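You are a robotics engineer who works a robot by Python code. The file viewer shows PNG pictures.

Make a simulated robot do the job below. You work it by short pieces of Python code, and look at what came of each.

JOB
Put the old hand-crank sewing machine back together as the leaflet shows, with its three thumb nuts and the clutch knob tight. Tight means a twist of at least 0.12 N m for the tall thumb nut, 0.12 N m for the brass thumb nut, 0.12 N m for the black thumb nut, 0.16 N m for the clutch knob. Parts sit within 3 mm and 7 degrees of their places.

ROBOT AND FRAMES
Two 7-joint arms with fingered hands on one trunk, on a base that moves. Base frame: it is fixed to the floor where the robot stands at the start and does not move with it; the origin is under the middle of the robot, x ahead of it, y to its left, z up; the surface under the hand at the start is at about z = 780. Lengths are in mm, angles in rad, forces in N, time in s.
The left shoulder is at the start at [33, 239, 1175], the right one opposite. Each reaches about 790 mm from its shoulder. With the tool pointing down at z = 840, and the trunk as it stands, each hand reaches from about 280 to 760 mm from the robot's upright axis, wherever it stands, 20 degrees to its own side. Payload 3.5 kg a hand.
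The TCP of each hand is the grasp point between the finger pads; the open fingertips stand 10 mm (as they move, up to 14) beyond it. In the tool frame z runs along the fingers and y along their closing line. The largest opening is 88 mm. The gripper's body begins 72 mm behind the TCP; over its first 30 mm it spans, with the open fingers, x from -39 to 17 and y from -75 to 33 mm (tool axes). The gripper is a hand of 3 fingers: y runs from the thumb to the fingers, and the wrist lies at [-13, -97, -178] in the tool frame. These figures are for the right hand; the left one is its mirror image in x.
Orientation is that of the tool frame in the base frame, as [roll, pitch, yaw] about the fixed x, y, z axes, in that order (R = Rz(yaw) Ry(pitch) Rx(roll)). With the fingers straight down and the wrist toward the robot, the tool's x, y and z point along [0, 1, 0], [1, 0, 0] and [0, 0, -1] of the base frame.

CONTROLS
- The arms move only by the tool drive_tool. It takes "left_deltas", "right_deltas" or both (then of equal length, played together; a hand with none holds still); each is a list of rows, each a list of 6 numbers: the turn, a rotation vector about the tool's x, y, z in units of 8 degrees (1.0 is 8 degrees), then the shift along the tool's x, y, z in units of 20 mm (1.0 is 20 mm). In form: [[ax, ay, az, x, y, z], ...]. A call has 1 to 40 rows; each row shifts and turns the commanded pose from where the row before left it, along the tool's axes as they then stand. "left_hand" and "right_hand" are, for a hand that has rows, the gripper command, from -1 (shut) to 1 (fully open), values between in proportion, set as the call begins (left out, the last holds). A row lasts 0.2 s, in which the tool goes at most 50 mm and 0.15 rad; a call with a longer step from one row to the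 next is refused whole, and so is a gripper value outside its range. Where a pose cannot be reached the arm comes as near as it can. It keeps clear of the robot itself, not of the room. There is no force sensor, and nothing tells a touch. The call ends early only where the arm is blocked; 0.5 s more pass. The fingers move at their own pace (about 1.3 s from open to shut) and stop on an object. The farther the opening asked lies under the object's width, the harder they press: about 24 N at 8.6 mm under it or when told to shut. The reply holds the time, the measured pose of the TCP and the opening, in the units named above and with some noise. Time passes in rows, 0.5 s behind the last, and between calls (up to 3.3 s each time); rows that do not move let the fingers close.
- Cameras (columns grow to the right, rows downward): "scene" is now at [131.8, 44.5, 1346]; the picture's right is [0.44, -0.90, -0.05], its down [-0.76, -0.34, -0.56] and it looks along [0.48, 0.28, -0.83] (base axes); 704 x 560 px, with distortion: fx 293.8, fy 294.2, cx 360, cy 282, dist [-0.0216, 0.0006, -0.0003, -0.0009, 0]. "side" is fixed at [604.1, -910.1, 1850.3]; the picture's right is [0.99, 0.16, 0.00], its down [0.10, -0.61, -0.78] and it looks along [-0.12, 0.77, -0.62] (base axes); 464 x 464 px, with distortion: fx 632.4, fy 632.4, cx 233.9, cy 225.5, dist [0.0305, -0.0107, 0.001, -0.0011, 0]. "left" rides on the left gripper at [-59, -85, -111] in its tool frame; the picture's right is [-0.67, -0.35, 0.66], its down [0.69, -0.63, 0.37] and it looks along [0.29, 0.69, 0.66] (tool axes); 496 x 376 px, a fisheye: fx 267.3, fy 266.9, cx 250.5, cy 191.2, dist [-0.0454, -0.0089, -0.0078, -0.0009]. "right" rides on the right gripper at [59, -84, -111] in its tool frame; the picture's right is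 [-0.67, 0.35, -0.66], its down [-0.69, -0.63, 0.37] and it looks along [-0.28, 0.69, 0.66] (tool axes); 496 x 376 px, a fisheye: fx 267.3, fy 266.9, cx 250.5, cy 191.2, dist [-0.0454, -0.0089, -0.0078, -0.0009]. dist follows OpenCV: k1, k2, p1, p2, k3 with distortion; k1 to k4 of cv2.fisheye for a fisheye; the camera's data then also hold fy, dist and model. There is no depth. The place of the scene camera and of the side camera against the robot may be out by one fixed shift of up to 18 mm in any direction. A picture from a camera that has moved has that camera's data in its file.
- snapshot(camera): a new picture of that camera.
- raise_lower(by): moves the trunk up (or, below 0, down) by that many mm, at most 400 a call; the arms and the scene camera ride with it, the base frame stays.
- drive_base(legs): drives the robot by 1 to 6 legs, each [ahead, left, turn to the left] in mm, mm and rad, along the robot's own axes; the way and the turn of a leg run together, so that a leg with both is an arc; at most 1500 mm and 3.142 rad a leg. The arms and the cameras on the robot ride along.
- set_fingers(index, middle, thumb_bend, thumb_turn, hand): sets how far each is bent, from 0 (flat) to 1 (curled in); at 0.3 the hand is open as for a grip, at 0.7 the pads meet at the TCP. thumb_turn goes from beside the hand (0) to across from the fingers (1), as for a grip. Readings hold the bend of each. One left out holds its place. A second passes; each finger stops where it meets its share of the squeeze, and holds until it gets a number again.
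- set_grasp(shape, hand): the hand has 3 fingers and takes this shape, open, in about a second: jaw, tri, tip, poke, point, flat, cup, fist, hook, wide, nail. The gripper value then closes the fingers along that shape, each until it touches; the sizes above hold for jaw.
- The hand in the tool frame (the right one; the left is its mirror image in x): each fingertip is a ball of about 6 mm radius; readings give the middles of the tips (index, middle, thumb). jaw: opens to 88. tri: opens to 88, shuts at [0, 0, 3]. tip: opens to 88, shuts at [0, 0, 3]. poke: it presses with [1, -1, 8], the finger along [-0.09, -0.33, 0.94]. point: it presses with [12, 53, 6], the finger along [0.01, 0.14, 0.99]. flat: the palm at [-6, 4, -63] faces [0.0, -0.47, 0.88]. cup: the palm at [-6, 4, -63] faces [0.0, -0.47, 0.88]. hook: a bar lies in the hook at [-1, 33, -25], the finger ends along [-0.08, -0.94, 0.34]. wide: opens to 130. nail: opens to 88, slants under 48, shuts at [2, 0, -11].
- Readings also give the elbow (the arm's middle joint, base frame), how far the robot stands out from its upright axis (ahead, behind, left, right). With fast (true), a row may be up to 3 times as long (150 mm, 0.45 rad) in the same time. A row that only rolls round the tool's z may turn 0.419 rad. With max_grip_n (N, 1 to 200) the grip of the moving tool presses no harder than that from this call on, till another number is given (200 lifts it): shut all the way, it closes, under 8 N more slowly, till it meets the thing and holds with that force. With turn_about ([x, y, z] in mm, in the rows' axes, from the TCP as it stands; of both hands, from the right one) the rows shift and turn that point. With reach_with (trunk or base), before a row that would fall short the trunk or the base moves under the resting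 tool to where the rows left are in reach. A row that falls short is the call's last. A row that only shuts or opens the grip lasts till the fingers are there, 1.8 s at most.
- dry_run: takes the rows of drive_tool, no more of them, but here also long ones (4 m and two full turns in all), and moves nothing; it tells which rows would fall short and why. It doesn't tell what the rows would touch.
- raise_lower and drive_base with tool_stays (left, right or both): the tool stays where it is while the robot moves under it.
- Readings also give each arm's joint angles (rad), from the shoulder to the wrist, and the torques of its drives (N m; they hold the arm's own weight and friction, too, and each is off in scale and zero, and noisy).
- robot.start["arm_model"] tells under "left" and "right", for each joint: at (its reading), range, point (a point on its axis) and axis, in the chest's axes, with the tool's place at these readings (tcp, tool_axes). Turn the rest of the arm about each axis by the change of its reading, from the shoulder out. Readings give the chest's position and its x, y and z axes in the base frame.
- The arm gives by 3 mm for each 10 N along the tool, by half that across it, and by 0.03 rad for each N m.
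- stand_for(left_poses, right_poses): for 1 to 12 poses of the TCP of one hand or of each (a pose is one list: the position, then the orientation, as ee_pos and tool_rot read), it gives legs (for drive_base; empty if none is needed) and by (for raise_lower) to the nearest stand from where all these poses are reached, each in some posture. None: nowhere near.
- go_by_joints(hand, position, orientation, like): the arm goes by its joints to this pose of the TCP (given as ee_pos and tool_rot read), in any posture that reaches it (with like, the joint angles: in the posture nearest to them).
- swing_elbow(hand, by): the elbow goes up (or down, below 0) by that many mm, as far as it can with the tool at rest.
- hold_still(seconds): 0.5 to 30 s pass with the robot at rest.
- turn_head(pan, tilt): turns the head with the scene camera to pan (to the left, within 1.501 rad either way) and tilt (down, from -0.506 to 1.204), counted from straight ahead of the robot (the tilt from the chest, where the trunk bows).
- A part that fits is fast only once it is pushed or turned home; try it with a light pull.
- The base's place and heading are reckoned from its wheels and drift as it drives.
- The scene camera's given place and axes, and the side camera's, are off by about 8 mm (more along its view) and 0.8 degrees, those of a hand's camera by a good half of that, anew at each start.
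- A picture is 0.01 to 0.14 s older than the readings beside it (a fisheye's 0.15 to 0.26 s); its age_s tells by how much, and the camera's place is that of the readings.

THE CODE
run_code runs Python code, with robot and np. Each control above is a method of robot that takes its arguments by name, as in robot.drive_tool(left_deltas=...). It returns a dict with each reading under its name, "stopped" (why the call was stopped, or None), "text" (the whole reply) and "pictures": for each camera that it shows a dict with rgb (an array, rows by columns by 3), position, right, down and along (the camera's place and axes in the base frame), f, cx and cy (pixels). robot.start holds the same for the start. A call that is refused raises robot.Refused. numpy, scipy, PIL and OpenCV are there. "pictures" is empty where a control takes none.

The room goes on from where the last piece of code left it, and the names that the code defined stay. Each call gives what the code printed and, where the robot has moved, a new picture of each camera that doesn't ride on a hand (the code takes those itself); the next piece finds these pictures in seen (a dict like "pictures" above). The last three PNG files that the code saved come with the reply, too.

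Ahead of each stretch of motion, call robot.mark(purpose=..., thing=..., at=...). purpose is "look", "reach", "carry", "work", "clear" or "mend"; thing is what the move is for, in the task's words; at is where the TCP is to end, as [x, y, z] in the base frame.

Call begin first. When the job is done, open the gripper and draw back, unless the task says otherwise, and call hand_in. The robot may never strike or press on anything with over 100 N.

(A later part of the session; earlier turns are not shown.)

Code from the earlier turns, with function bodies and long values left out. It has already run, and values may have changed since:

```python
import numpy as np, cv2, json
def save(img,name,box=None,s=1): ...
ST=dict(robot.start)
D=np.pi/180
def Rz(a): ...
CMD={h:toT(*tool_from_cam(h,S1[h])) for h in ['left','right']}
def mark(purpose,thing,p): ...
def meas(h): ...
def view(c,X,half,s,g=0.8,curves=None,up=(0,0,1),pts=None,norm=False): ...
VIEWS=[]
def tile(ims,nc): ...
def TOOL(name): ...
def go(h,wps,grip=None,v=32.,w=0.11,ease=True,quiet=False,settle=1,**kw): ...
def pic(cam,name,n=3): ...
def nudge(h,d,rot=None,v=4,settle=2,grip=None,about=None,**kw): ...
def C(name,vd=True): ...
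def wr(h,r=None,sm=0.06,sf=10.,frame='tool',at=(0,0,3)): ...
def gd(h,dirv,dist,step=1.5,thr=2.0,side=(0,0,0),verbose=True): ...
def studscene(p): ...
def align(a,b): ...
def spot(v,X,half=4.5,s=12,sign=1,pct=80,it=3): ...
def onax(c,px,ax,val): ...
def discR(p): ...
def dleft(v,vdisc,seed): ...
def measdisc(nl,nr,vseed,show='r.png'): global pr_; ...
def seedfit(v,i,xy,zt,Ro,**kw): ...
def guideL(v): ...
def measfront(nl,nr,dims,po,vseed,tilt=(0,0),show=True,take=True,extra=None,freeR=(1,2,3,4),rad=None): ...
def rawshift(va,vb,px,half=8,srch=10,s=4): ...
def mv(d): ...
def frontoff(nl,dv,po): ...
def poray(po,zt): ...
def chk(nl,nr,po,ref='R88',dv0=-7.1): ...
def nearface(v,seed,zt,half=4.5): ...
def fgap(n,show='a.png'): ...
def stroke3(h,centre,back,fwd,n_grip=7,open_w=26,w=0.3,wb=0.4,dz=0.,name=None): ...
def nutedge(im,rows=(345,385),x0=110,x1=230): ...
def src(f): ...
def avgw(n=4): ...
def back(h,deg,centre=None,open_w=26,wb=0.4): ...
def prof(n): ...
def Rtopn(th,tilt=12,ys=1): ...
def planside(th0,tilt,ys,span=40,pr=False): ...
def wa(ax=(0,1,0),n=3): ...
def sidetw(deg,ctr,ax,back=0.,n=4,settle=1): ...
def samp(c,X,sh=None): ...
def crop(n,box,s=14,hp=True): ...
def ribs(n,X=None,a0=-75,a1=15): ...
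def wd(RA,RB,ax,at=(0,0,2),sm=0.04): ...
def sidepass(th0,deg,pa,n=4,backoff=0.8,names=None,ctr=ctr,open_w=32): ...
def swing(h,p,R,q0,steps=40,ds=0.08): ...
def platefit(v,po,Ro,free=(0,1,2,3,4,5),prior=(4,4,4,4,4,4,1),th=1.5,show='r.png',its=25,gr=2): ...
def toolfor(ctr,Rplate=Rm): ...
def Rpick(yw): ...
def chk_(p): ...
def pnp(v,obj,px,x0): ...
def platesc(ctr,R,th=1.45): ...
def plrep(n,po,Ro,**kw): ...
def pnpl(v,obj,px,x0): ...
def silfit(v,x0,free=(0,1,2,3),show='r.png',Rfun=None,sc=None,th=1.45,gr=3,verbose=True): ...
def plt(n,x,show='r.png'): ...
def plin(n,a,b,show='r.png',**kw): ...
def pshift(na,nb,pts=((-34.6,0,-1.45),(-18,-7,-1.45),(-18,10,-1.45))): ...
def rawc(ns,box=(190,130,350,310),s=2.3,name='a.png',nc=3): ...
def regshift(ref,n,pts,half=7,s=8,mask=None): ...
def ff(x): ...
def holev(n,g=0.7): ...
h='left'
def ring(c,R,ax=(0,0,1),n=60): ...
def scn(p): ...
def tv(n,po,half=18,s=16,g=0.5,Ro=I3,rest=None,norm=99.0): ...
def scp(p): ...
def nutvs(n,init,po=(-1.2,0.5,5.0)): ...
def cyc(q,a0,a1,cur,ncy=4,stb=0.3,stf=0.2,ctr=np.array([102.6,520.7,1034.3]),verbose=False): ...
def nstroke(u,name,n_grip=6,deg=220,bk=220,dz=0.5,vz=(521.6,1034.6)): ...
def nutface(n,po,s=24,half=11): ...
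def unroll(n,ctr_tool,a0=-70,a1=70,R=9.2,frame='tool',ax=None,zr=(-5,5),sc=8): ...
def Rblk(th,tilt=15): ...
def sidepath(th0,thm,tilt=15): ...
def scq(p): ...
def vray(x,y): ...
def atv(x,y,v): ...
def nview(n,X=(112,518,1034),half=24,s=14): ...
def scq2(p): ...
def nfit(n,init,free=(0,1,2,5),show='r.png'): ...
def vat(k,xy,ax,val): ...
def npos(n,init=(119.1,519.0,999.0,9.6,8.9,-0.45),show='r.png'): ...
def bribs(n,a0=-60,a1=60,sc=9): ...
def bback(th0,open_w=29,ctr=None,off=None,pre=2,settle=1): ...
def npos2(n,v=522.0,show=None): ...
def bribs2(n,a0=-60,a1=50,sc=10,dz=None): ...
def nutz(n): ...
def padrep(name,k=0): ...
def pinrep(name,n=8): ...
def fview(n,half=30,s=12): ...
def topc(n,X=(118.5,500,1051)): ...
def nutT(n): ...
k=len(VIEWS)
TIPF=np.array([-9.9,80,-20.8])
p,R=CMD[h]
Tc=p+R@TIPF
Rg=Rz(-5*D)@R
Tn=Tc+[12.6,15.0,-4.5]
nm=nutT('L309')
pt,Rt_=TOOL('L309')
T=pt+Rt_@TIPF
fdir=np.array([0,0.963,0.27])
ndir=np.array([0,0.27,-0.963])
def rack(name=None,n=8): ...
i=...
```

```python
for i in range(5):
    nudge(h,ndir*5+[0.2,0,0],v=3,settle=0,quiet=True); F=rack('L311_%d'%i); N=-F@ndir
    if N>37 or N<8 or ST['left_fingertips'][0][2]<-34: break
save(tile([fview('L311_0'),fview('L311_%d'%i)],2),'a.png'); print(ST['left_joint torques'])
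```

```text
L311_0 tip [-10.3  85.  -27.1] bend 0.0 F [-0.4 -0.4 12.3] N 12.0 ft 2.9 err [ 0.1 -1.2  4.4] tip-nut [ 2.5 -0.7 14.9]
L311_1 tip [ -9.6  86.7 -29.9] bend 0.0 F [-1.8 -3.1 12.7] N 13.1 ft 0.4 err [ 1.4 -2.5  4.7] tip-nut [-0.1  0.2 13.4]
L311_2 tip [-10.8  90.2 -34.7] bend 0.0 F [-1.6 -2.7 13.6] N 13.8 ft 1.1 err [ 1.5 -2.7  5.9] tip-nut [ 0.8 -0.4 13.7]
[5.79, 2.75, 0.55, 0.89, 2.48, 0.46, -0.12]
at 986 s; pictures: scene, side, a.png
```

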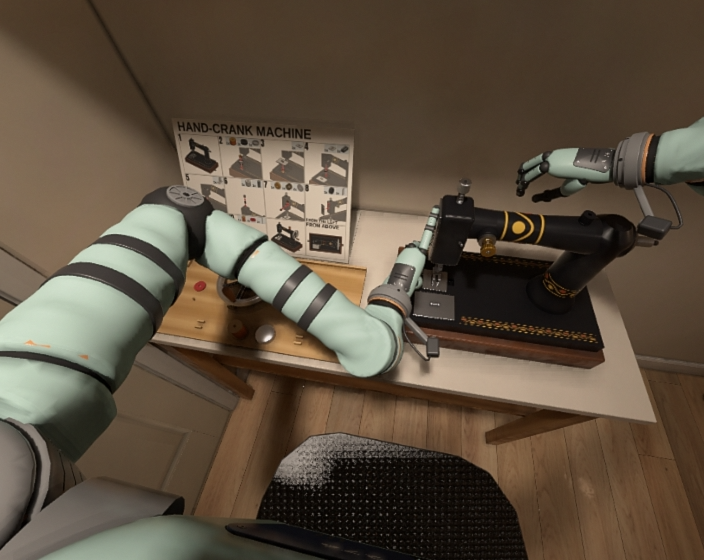

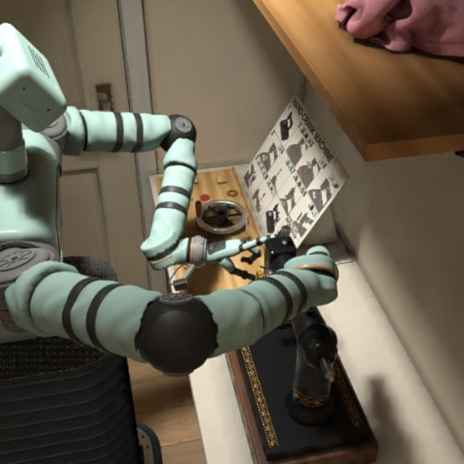

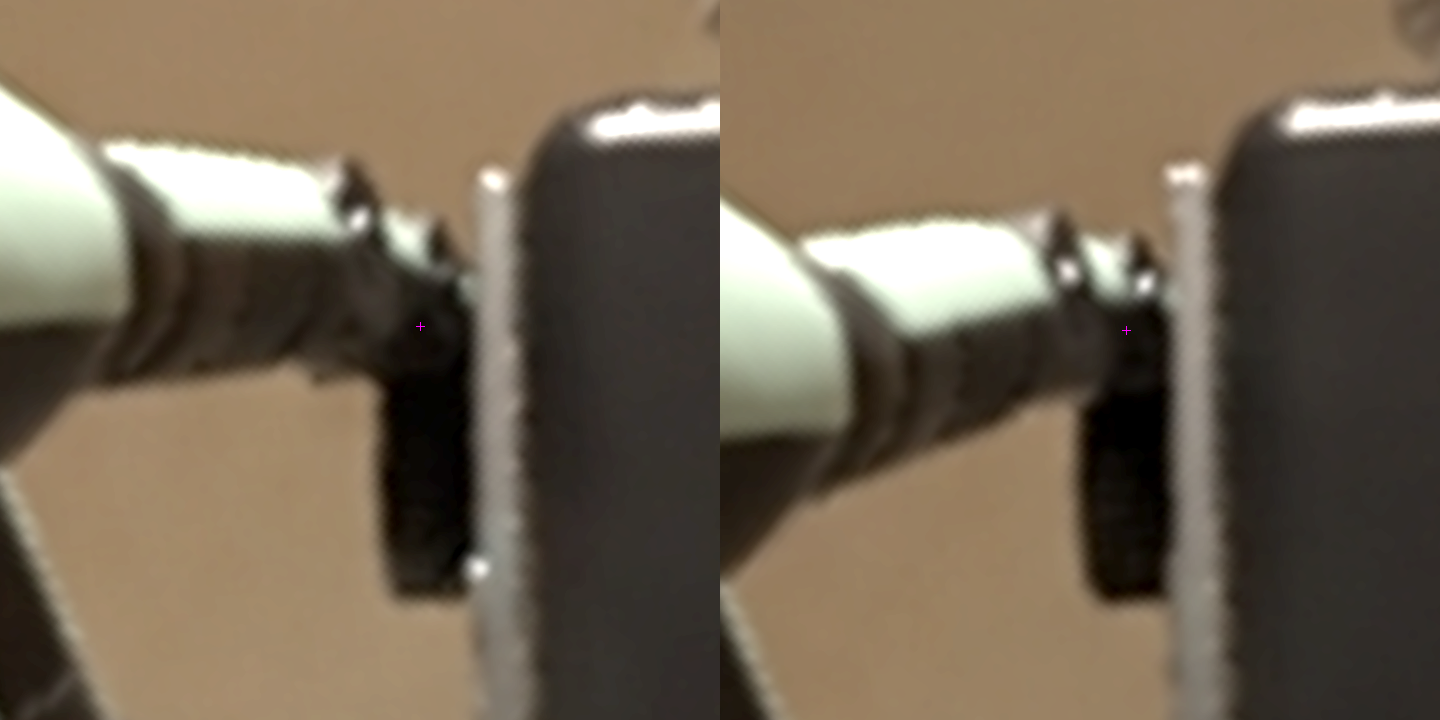

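```python
MCP=np.array([-9,16,-76.])
def rack(name=None,n=8):
    T=np.array(ST['left_fingertips'][0]); p_,R_=meas(h); f=R_@(T-MCP); f[0]=0; f/=np.linalg.norm(f); nn=np.array([0,f[2],-f[1]]); at=T+R_.T@(nn*4-f*5)
    F=wr(h,sm=0.03,sf=60,at=at,frame='table')[0]
    s='tip %s elev %.0f F %s N %.1f ft %.1f err %s'%(T,np.arcsin(f[2])/D,F,-F@nn,F@f,(p_-CMD[h][0]).round(1)); d=None
    if name:
        pic('left',name,n); c_=topc(name); pt,Rt_=TOOL(name); nm=np.array([c_[0]-7.6,522,c_[2]-17.1]); d=pt+Rt_@T-nm; s+=' tip-nut %s s %.1f'%(d.round(1),d@f)
    print(name,s); return -F@nn,F@f,f,nn,d
for i in range(4):
    nudge(h,np.array([0.2,0.8,-4.9]),v=3,settle=0,quiet=True); N,ft,f,nn,d=rack('L312_%d'%i)
    if N>26 or N<8: break
save(tile([fview('L312_0'),fview('L312_%d'%i)],2),'a.png'); print(ST['left_joint torques'])
```

```text
L312_0 tip [-11.1  91.8 -37.8] elev 23 F [-0.9 -0.8 14. ] N 13.2 ft 4.8 err [ 1.1 -0.4  5. ] tip-nut [ 0.3  0.2 13.7] s 5.5
L312_1 tip [-11.5  93.8 -45.5] elev 29 F [ 0.5 -0.6 13.2] N 11.9 ft 5.8 err [ 1.9 -2.2  5.7] tip-nut [-0.3 -3.5 13.3] s 3.3
L312_2 tip [-11.9  94.8 -51.3] elev 33 F [ 0.6 -1.5 13.8] N 12.4 ft 6.2 err [ 2.1 -1.8  4.3] tip-nut [-0.7 -7.3 14.1] s 1.5
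L312_3 tip [-12.   96.9 -52.8] elev 35 F [-1.1 -6.7 11.3] N 13.1 ft 0.9 err [ 1.7 -3.   5.9] tip-nut [-0.9 -9.9 12.1] s -1.2
[6.91, 3.58, 1.7, -0.55, 2.28, 0.69, 0.02]
at 990 s; pictures: scene, side, a.png
```

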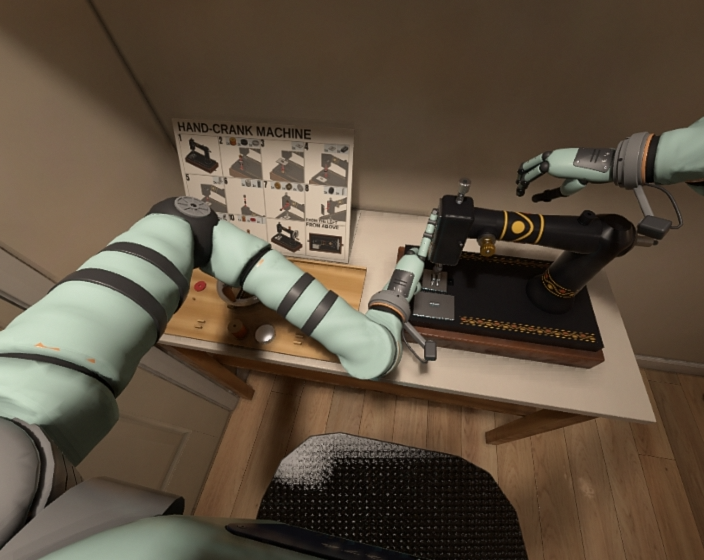

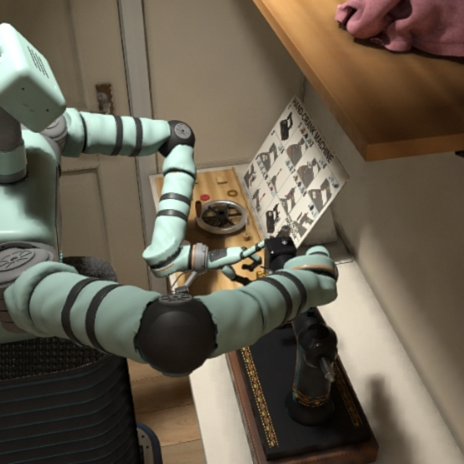

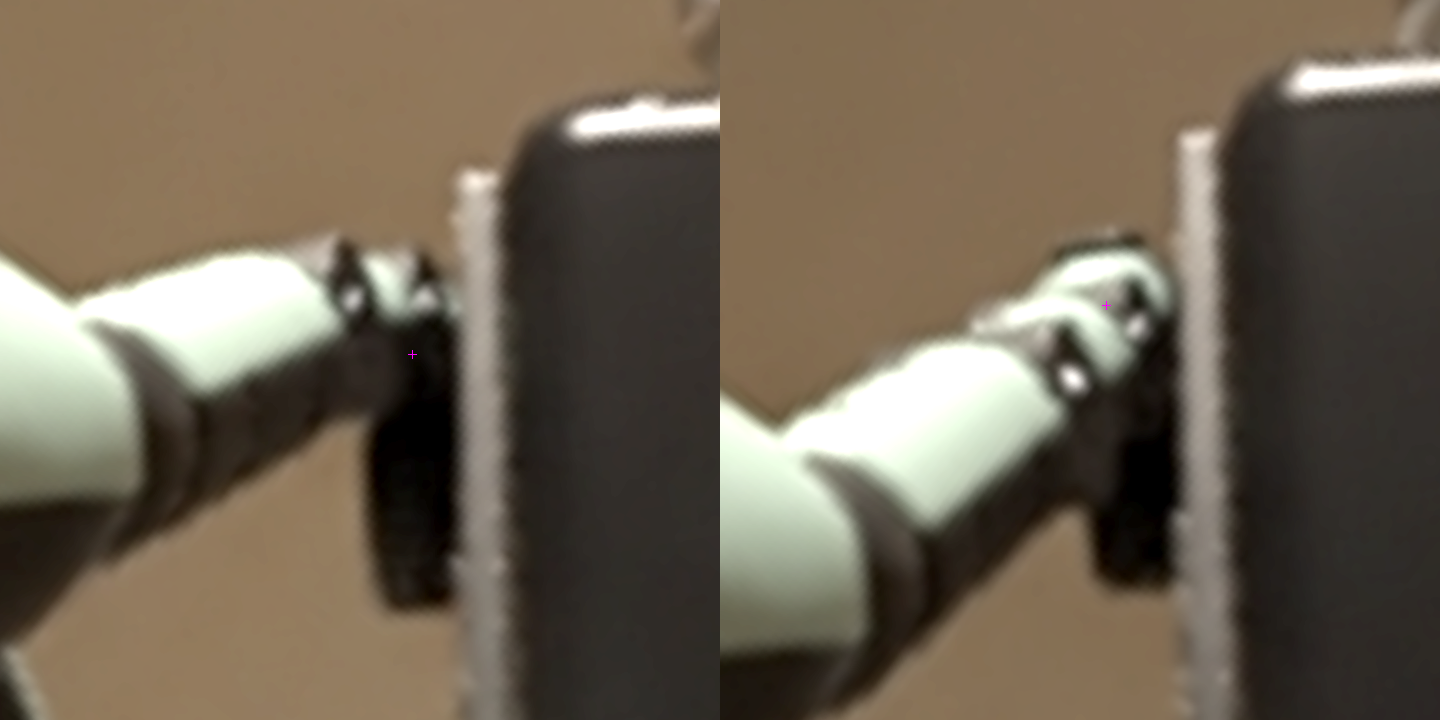

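```python
nudge(h,f*6.5+nn*1.5+[0.5,0,0],v=3,settle=0,quiet=True); N,ft,f,nn,d=rack('L313')
nudge(h,nn*4+f*1.0,v=3,settle=0,quiet=True); N,ft,f,nn,d=rack('L314')
save(tile([fview('L313'),fview('L314')],2),'a.png'); print(ST['left_joint torques'])
```

```text
L313 tip [-11.6  94.5 -51.2] elev 34 F [ -0.  -12.1   8.9] N 14.1 ft -5.1 err [ 2.3 -6.   4.7] tip-nut [-1.3 -6.1 11.4] s 1.3
L314 tip [-13.4  95.8 -53.3] elev 36 F [  0.2 -13.6   9.4] N 15.6 ft -5.4 err [ 0.5 -6.3  6.1] tip-nut [ 1.3 -6.9 13.1] s 2.2
[8.21, 6.04, 3.24, -2.52, 2.57, 1.29, 0.12]
at 991 s; pictures: scene, side, a.png
```

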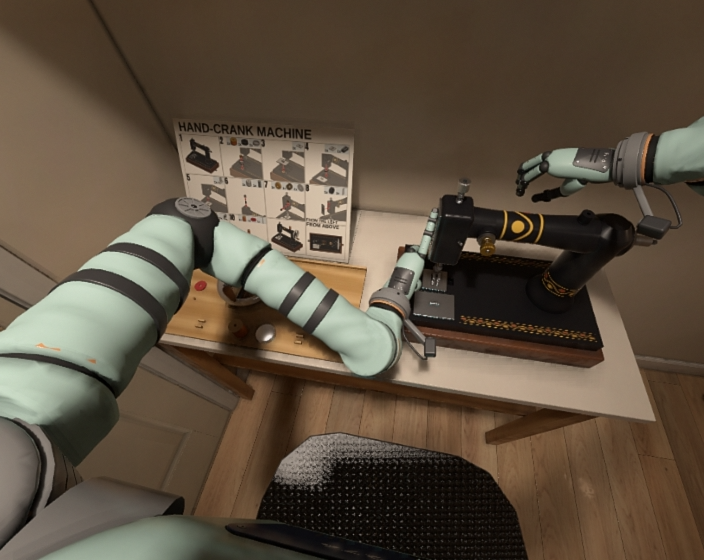

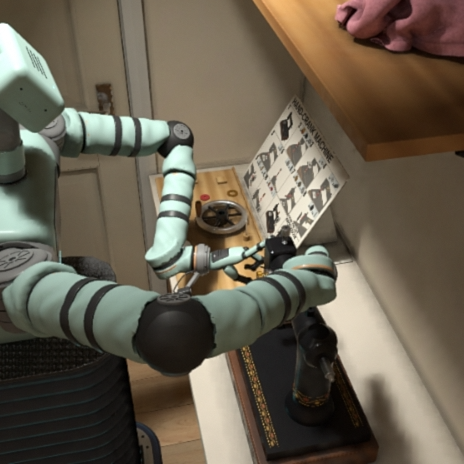

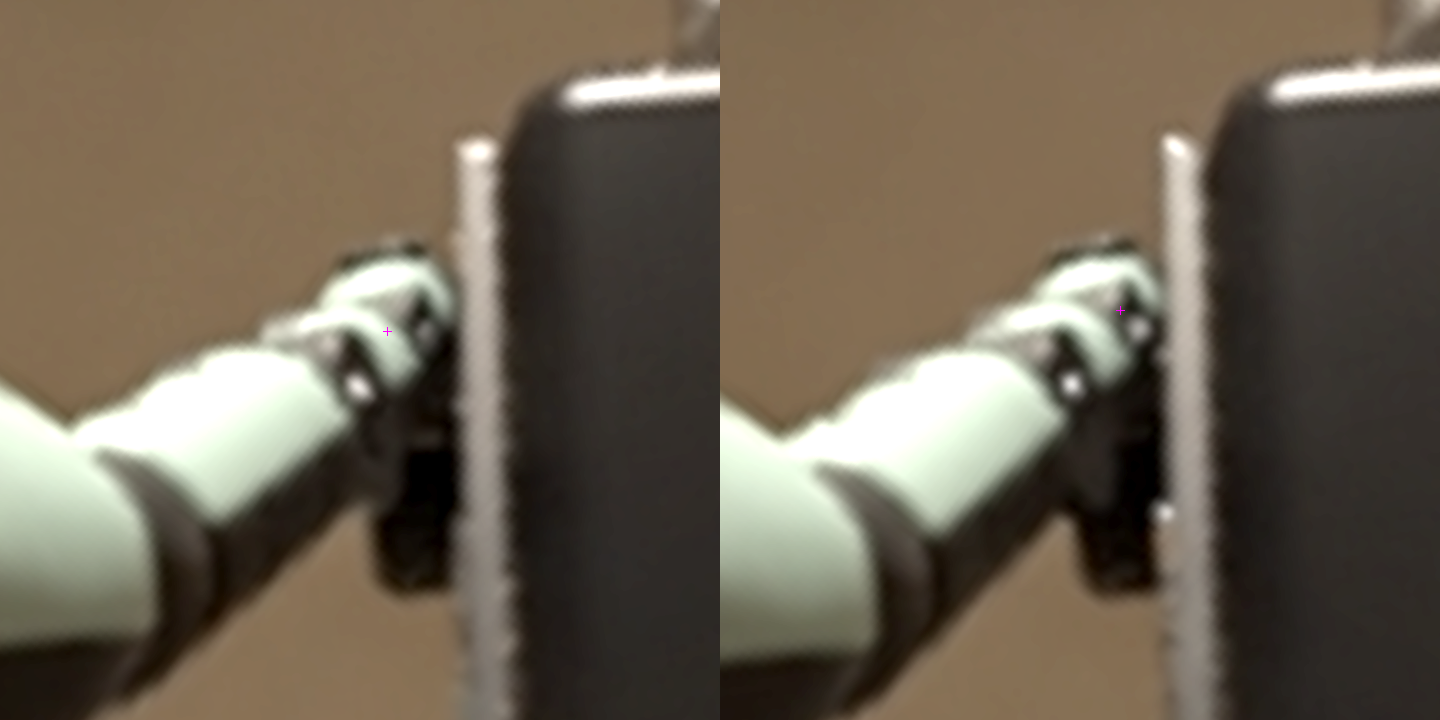

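```python
for i in range(2):
    nudge(h,nn*5+f*1.5,v=3,settle=0,quiet=True); N,ft,f,nn,d=rack('L315_%d'%i)
    if N>24 or N<8: break
save(tile([fview('L315_0'),fview('L315_%d'%i)],2),'a.png'); print(ST['left_joint torques'])
```

```text
L315_0 tip [-11.9  96.2 -55.9] elev 39 F [ -0.6 -18.2   9.6] N 18.9 ft -8.2 err [ 2.  -7.6  7.9] tip-nut [-1.2 -6.2 13. ] s 3.2
L315_1 tip [-13.4  95.9 -57.6] elev 40 F [  0.8 -18.1  14.2] N 22.6 ft -4.5 err [ 0.6 -9.4  9.4] tip-nut [-0.  -6.2 13.8] s 4.2
[5.99, 8.5, 2.03, -4.22, 3.97, 1.8, 0.21]
at 993 s; pictures: scene, side, a.png
```

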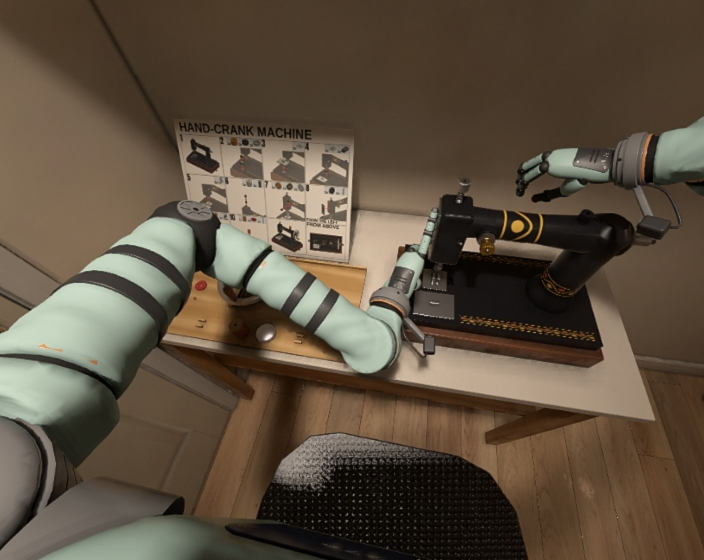

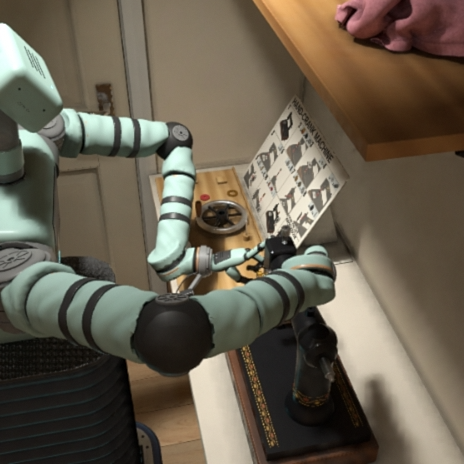

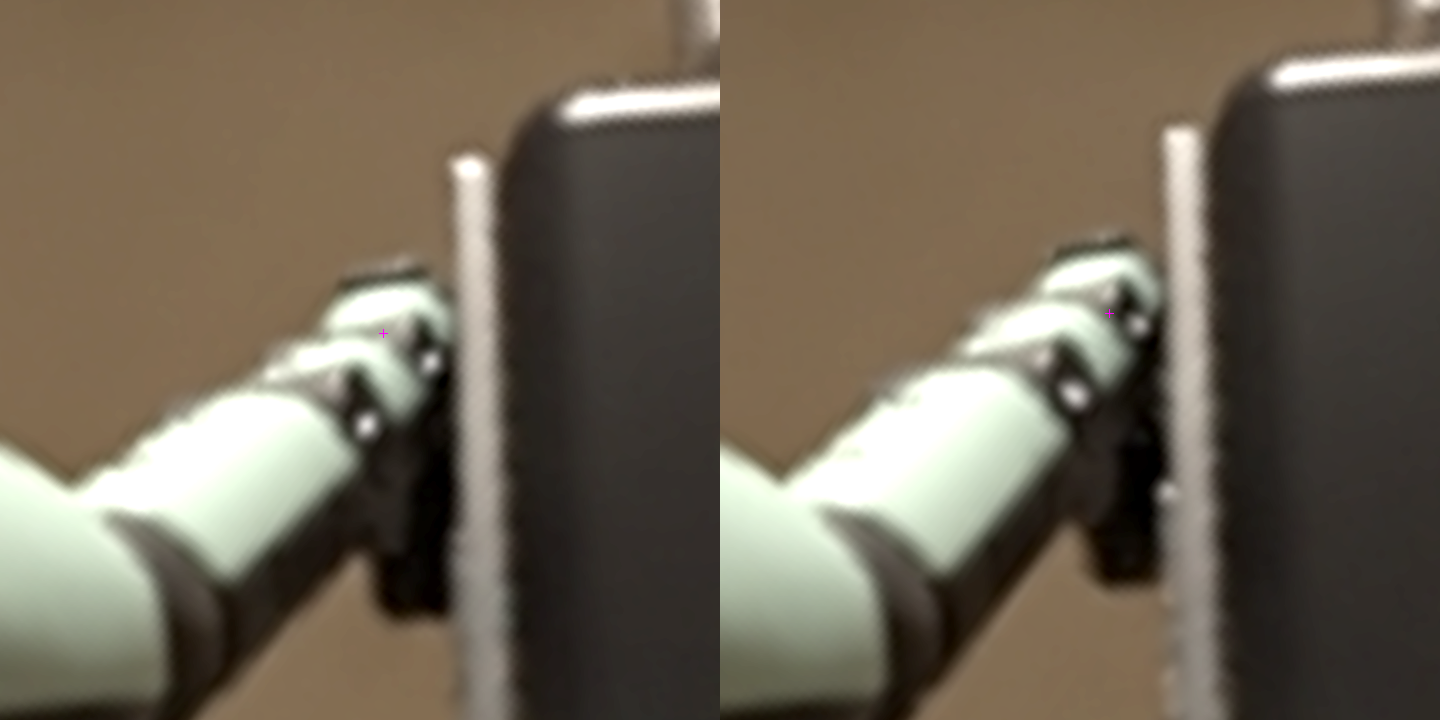

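```python
for i in range(5):
    df=float(np.clip((ft-3)*0.25,-2.0,1.0))
    nudge(h,nn*5+f*df+[0.15,0,0],v=3,settle=0,quiet=True); N0=N; N,ft,f,nn,d=rack('L316_%d'%i)
    if N>39 or N<N0-3 or d[0]<-2.5: break
save(tile([fview('L316_0'),fview('L316_%d'%i)],2),'a.png'); print(ST['left_joint torques'])
```

```text
L316_0 tip [-12.2  96.7 -58.2] elev 41 F [  0.9 -21.5  19.5] N 28.8 ft -3.3 err [  2.8 -10.2  13. ] tip-nut [-0.9 -6.7 12.5] s 3.2
L316_1 tip [-12.2  96.7 -58.2] elev 42 F [  1.2 -23.3  24.8] N 34.0 ft -0.7 err [  1.3 -11.9  16.3] tip-nut [-0.3 -7.9 10.8] s 1.4
L316_2 tip [-12.9  97.6 -58.9] elev 44 F [  0.6 -26.7  30.4] N 40.4 ft 1.6 err [  3.  -13.7  17.3] tip-nut [-0.3 -8.8 10.1] s 0.6
[0.0, 9.05, -3.07, -7.54, 7.82, 2.57, 0.02]
at 996 s; pictures: scene, side, a.png
```

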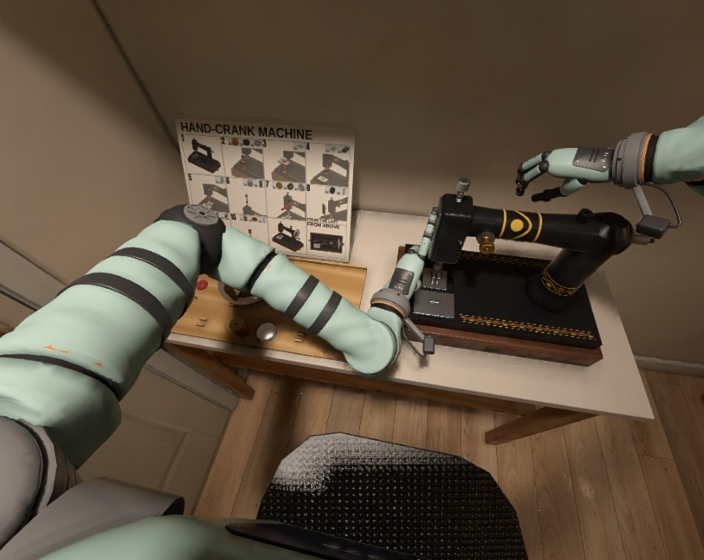

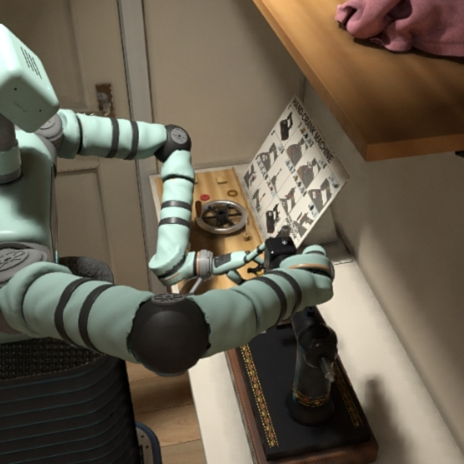

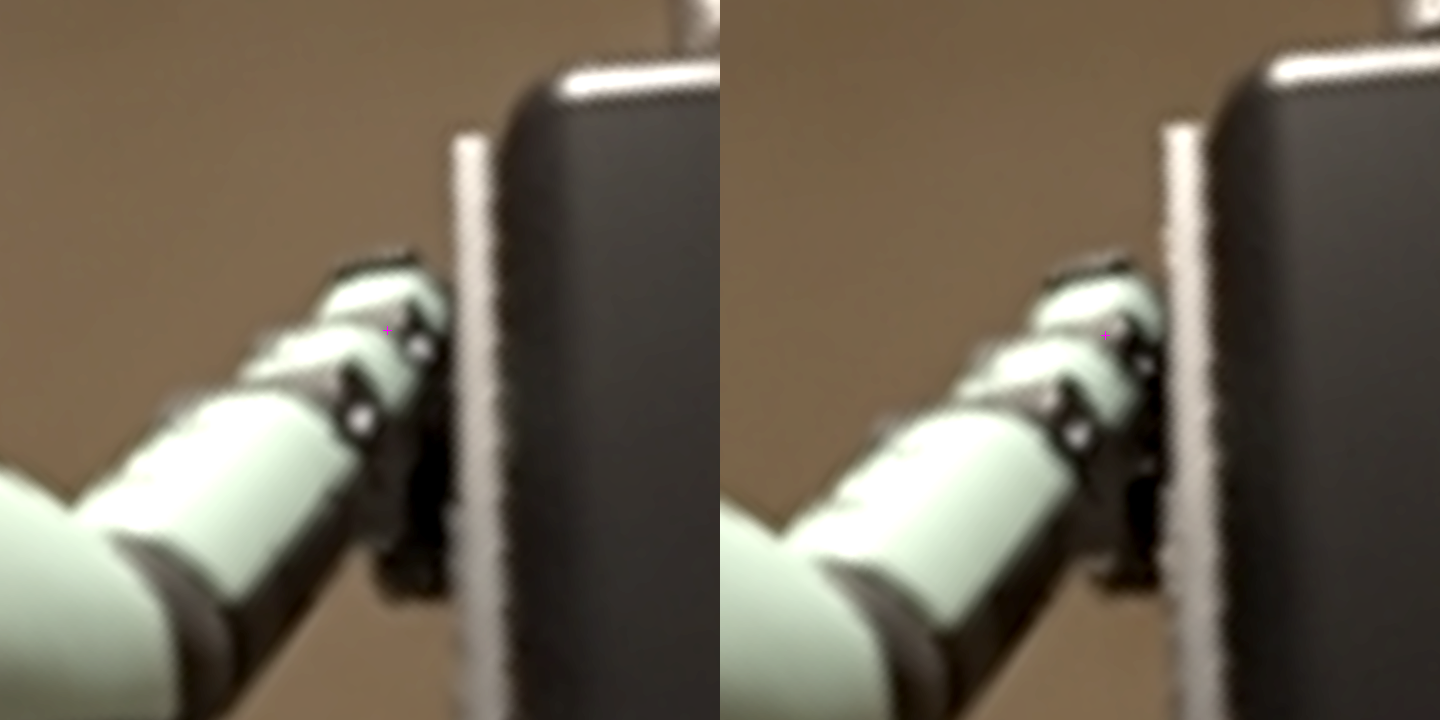

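```python
hist=[]
for i in range(6):
    nudge(h,nn*(1.0 if N<45 else 0)-f*2.0,v=3,settle=0,quiet=True); N0,ft0=N,ft; N,ft,f,nn,d=rack('L317_%d'%i); hist.append((N,ft)); print('   T %.3f'%(ft*0.0093))
    if ft>18.5 or N<N0-5 or (i>1 and ft<ft0+0.7): break
save(tile([fview('L317_%d'%k,half=22,s=9) for k in range(i+1)],3),'a.png')
```

```text
L317_0 tip [-11.9  96.9 -59.8] elev 44 F [  1.4 -27.2  30.6] N 40.9 ft 1.8 err [  3.  -13.8  17.3] tip-nut [ -0.9 -11.1   6.6] s -3.4
   T 0.017
L317_1 tip [-12.6  98.  -58.4] elev 42 F [ -2.9 -35.5  -3.4] N 21.5 ft -28.5 err [  1.5 -13.6   6. ] tip-nut [ -0.5   7.5 -13.4] s -3.5
   T -0.265
at 997 s; pictures: scene, side, a.png
```

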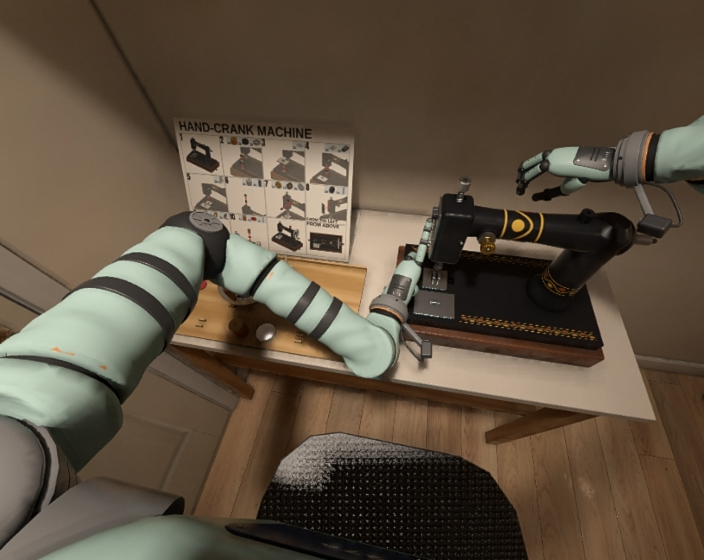

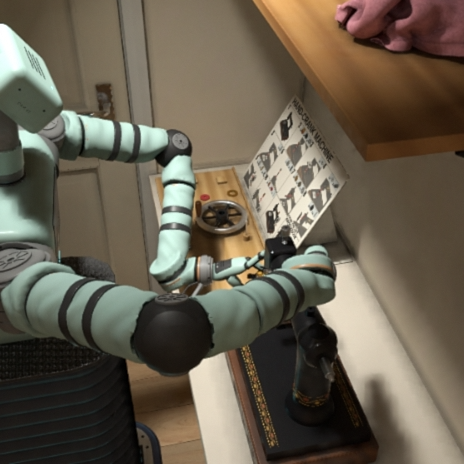

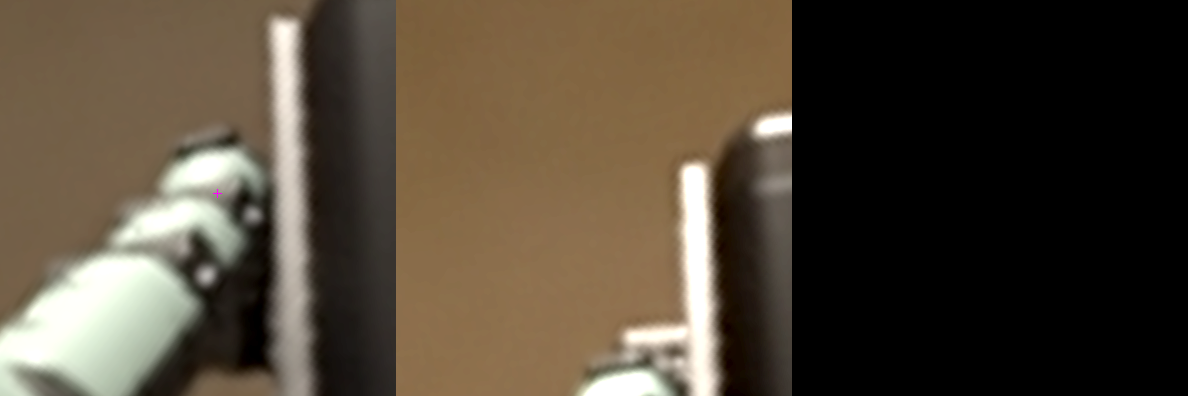

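```python
pic('left','L318',10); pic('scene','S42',8)
pt,Rt_=TOOL('L318'); T=pt+Rt_@np.array(ST['left_fingertips'][0]); print(T,CMD[h][0],meas(h)[0],ST['left_joint torques'],ST['left_fingertips'])
save(tile([view('L318',[108,519,1030],36,10,norm=97,pts=[T]),view('S42',[105,505,1030],36,10)],2),'a.png')
save(C('L318')['rgb'],'b.png',s=2)
```

```text
[ 110.777  531.145 1020.853] [105.754 517.66  905.046] [107.231 504.085 911.   ] [17.9, 11.51, 11.09, -6.09, 2.39, 1.96, 0.32] [[-12.6, 98.0, -58.4], [7.9, -2.4, -38.7], [-0.2, -20.8, 2.3]]
at 997 s; pictures: a.png, b.png
```

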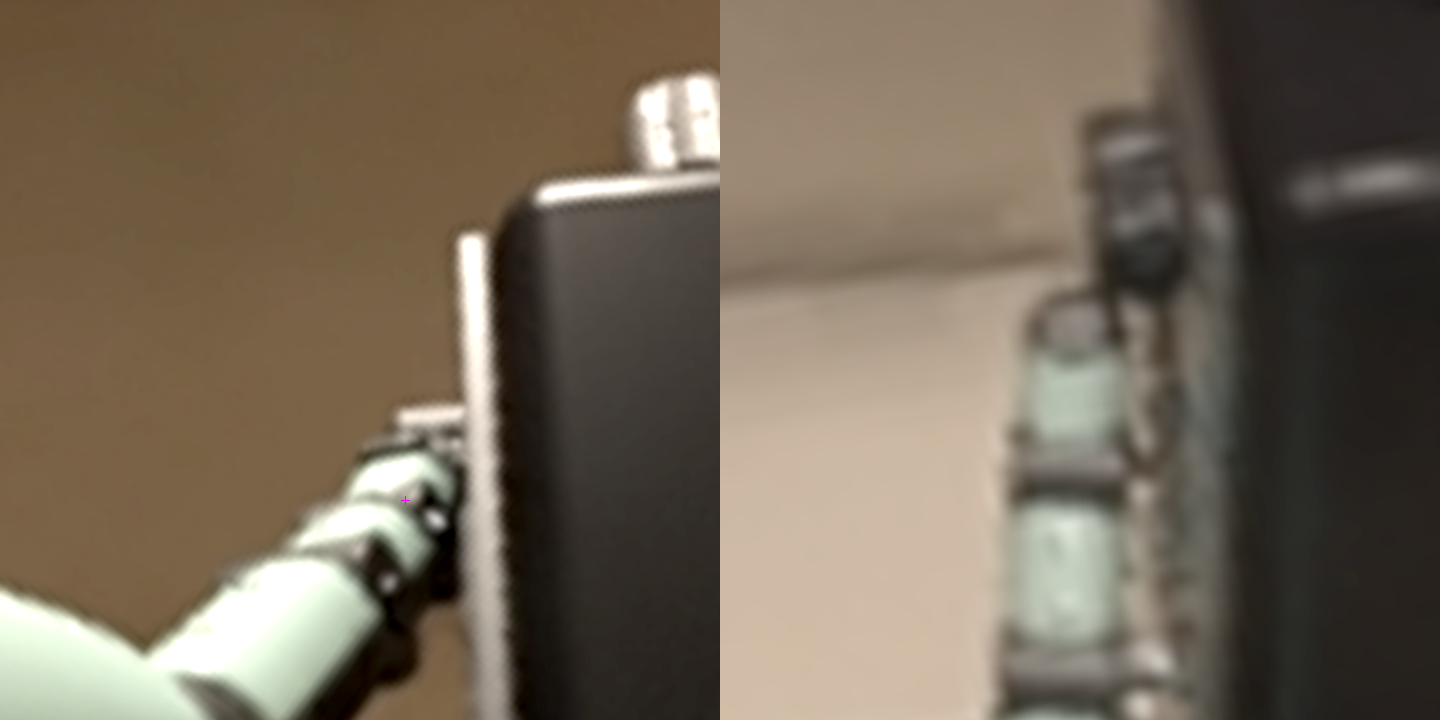

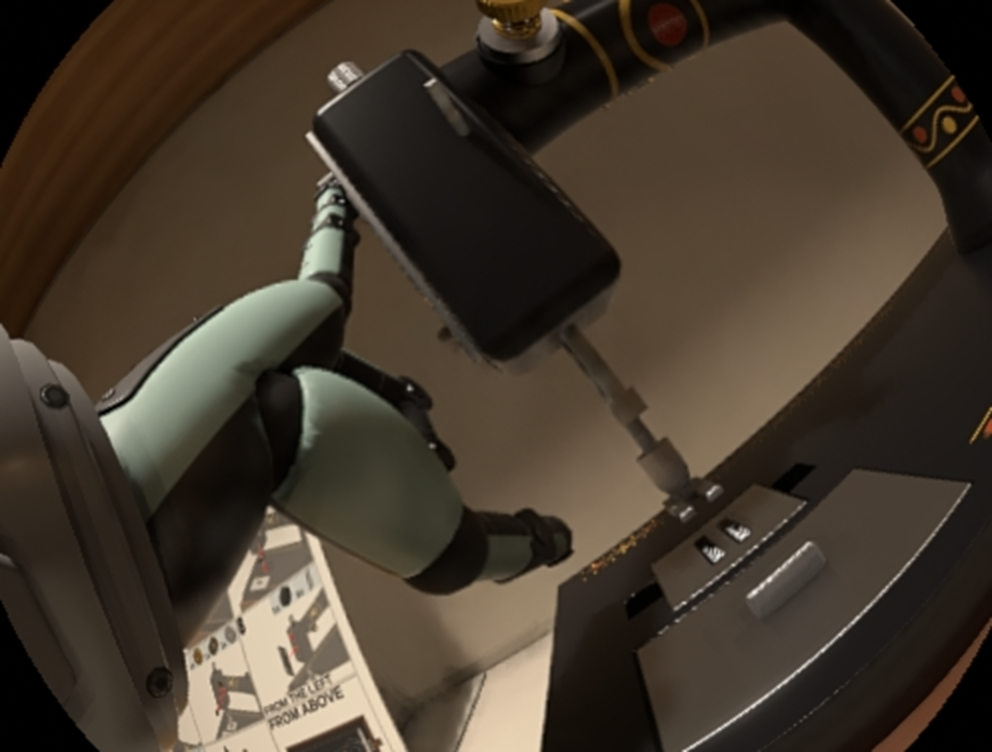

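```python
mark('mend','black thumb nut',CMD[h][0]+[-18,-30,50])
p,R=CMD[h]
go(h,[(p+[-14,-8,6],R,8),(p+[-19,-36,62],R,14)],ease=False,settle=2); print(ST['left_fingertips'][0],wr(h,sm=0.1,frame='table')[0])
pic('left','L319',14); pic('scene','S43',8)
save(tile([view('L319',[108,519,1030],36,10,norm=97),view('S43',[105,505,1030],36,10)],2),'a.png')
save(tile([bribs2(n) for n in ('L303','L306','L308','L309','L319')],1),'b.png')
```

```text
left t 999.2 pos [ 85.56  482.404 965.   ] err [-1.194  0.745 -2.046] rot err deg [-0.216  0.016 -0.039] w 89.7 q [1.389, 0.649, -1.784, 2.197, 2.061, 2.075, -1.777] elb [-223.  366. 1127.] chest z 1180.3
[-9.7, 80.9, -20.2] [-0.1 -0.3  0.4]
L303 [ 118.3  500.3 1050.4] nut in tool [-0.6 -3.3  3.7]
L306 [ 118.   500.3 1050.5] nut in tool [-37.8  75.8  16.2]
L308 [ 119.   500.3 1050.6] nut in tool [-18.9  72.1   7.9]
L309 [ 118.3  500.3 1051.2] nut in tool [-9.4 65.8 -7.9]
L319 [ 118.7  500.3 1050.7] nut in tool [-23.7  77.3 -11.6]
at 999 s; pictures: scene, side, a.png, b.png
```

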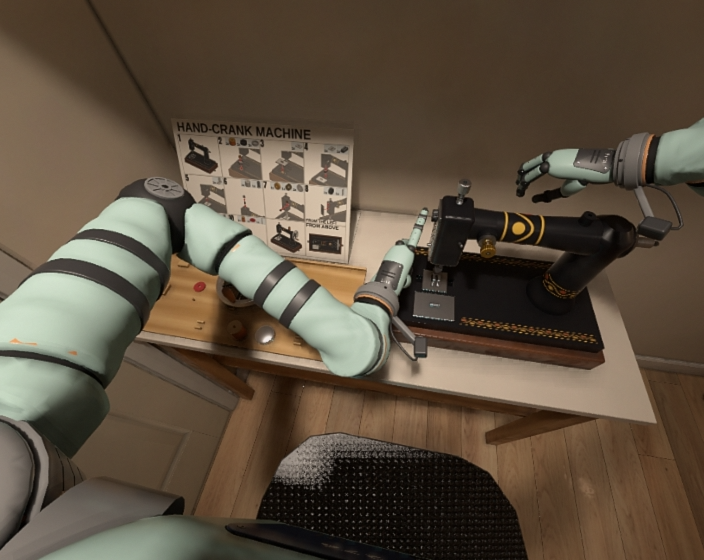

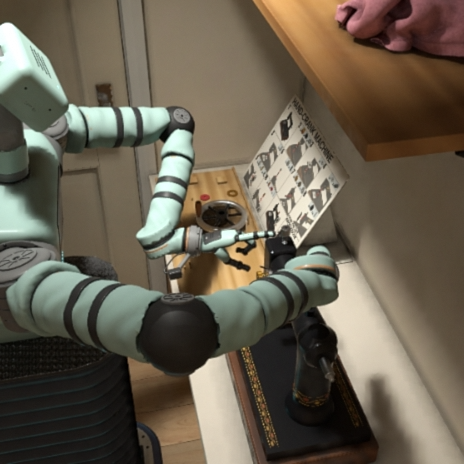

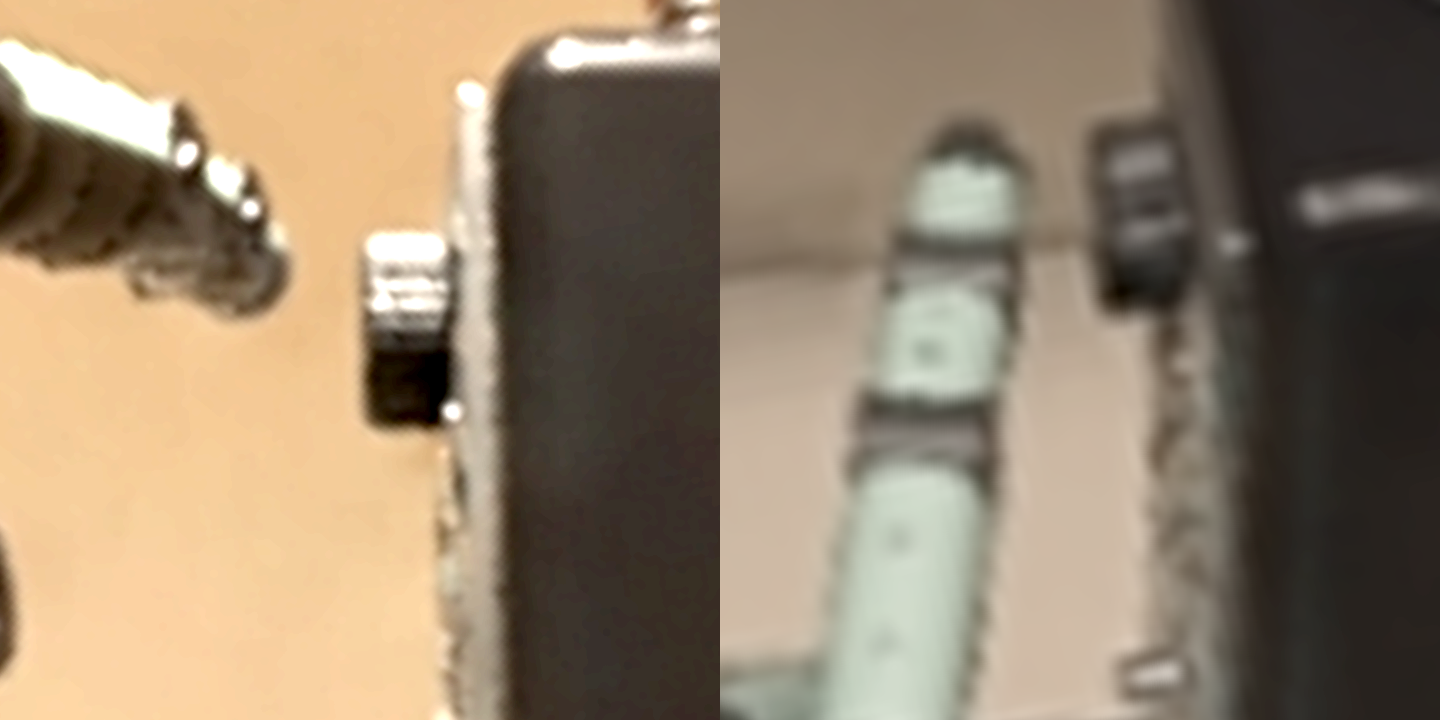

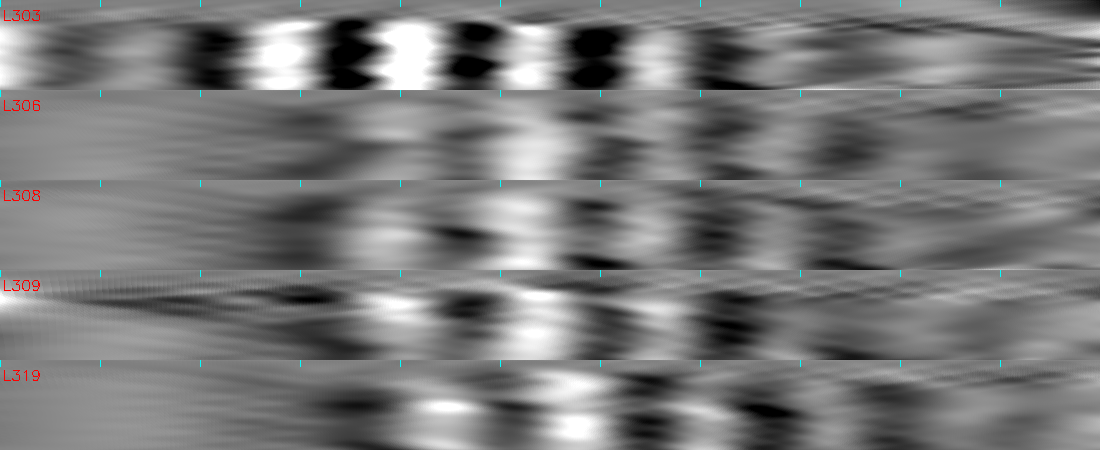

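```python
def prof(n,u0=109.5,u1=113.5):
    c=C(n); cf=dict(c); cf['rgb']=c['rgb'].astype(np.float32); t=topc(n); du=t[0]-118.7
    z=np.arange(1018,1050,0.05); uu=np.linspace(u0,u1,9)+du
    P=np.stack(np.broadcast_arrays(uu[:,None],522.+0*z[None],z[None]),-1); s=samp(cf,P).mean(0)
    return z,s
def bribs3(n,a0=-60,a1=50,sc=10):
    z,s=prof(n); sat=(s[:,0]-s[:,2])/(s[:,0]+s[:,2]+1); lum=s.mean(1)
    bg=np.median(lum[z<1021]); lo_=np.median(lum[(z>1026)&(z<1029)]); i=np.where((lum<(bg+lo_)/2)&(z>1021))[0][0]; zb=z[i]
    sb=np.median(sat[z>1046.5]); sn=np.median(sat[(z>1038)&(z<1041)]); j=np.where((sat<(sb+sn)/2)&(z<1047))[0][-1]; zt=z[j]
    t=topc(n); zc=zb+9.55; nm=np.array([t[0]-7.6,522.0,zc]); c=C(n); cf=dict(c); cf['rgb']=c['rgb'].astype(np.float32)
    an=np.arange(a0,a1,1/sc)*D; uu=np.arange(-2.5,3.5,1/12.)
    P=nm+np.stack(np.broadcast_arrays(uu[:,None],-9.3*np.cos(an)[None],-9.3*np.sin(an)[None]),-1); s=samp(cf,P).mean(2)+6
    s=(s/cv2.GaussianBlur(s,(0,0),sigmaX=6*sc,sigmaY=1)-1); m=s.mean(0); w_=np.exp(-((an/D+3)/16)**2); ph=np.angle((m*w_*np.exp(1j*an*30)).sum())/30/D
    o=np.repeat(np.clip(s*400+128,0,255).astype(np.uint8)[...,None],3,2).copy(); cv2.putText(o,n,(2,20),0,.5,(255,0,0),1)
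    print(n,'bottom %.2f top %.2f corner-17.1 %.2f phase %.1f'%(zb,zt,t[2]-17.1,ph%12),'cam',c['position'].round()); return o
save(tile([bribs3(n) for n in ('L272','L273','L294','L297','L300','L303','L306','L308','L309','L319')],1),'b.png')
```

```text
L272 bottom 1023.00 top 1042.75 corner-17.1 1033.11 phase 2.7 cam [ 130.  356. 1059.]
L273 bottom 1023.80 top 1043.40 corner-17.1 1033.57 phase 3.8 cam [ 134.  368. 1052.]
L294 bottom 1022.45 top 1043.15 corner-17.1 1032.60 phase 1.9 cam [ 138.  375. 1068.]
L297 bottom 1023.60 top 1043.90 corner-17.1 1034.01 phase 1.3 cam [ 139.  373. 1069.]
L300 bottom 1022.45 top 1041.95 corner-17.1 1032.48 phase 2.3 cam [ 138.  374. 1065.]
L303 bottom 1023.50 top 1042.80 corner-17.1 1033.32 phase 3.6 cam [ 137.  377. 1072.]
L306 bottom 1023.35 top 1043.80 corner-17.1 1033.40 phase 2.4 cam [ 109.  318. 1000.]
L308 bottom 1023.75 top 1044.05 corner-17.1 1033.46 phase 3.5 cam [130. 324. 999.]
L309 bottom 1024.05 top 1043.90 corner-17.1 1034.06 phase 3.0 cam [125. 337. 996.]
L319 bottom 1023.70 top 1044.45 corner-17.1 1033.57 phase 7.6 cam [111. 335. 982.]
at 999 s; pictures: b.png
```

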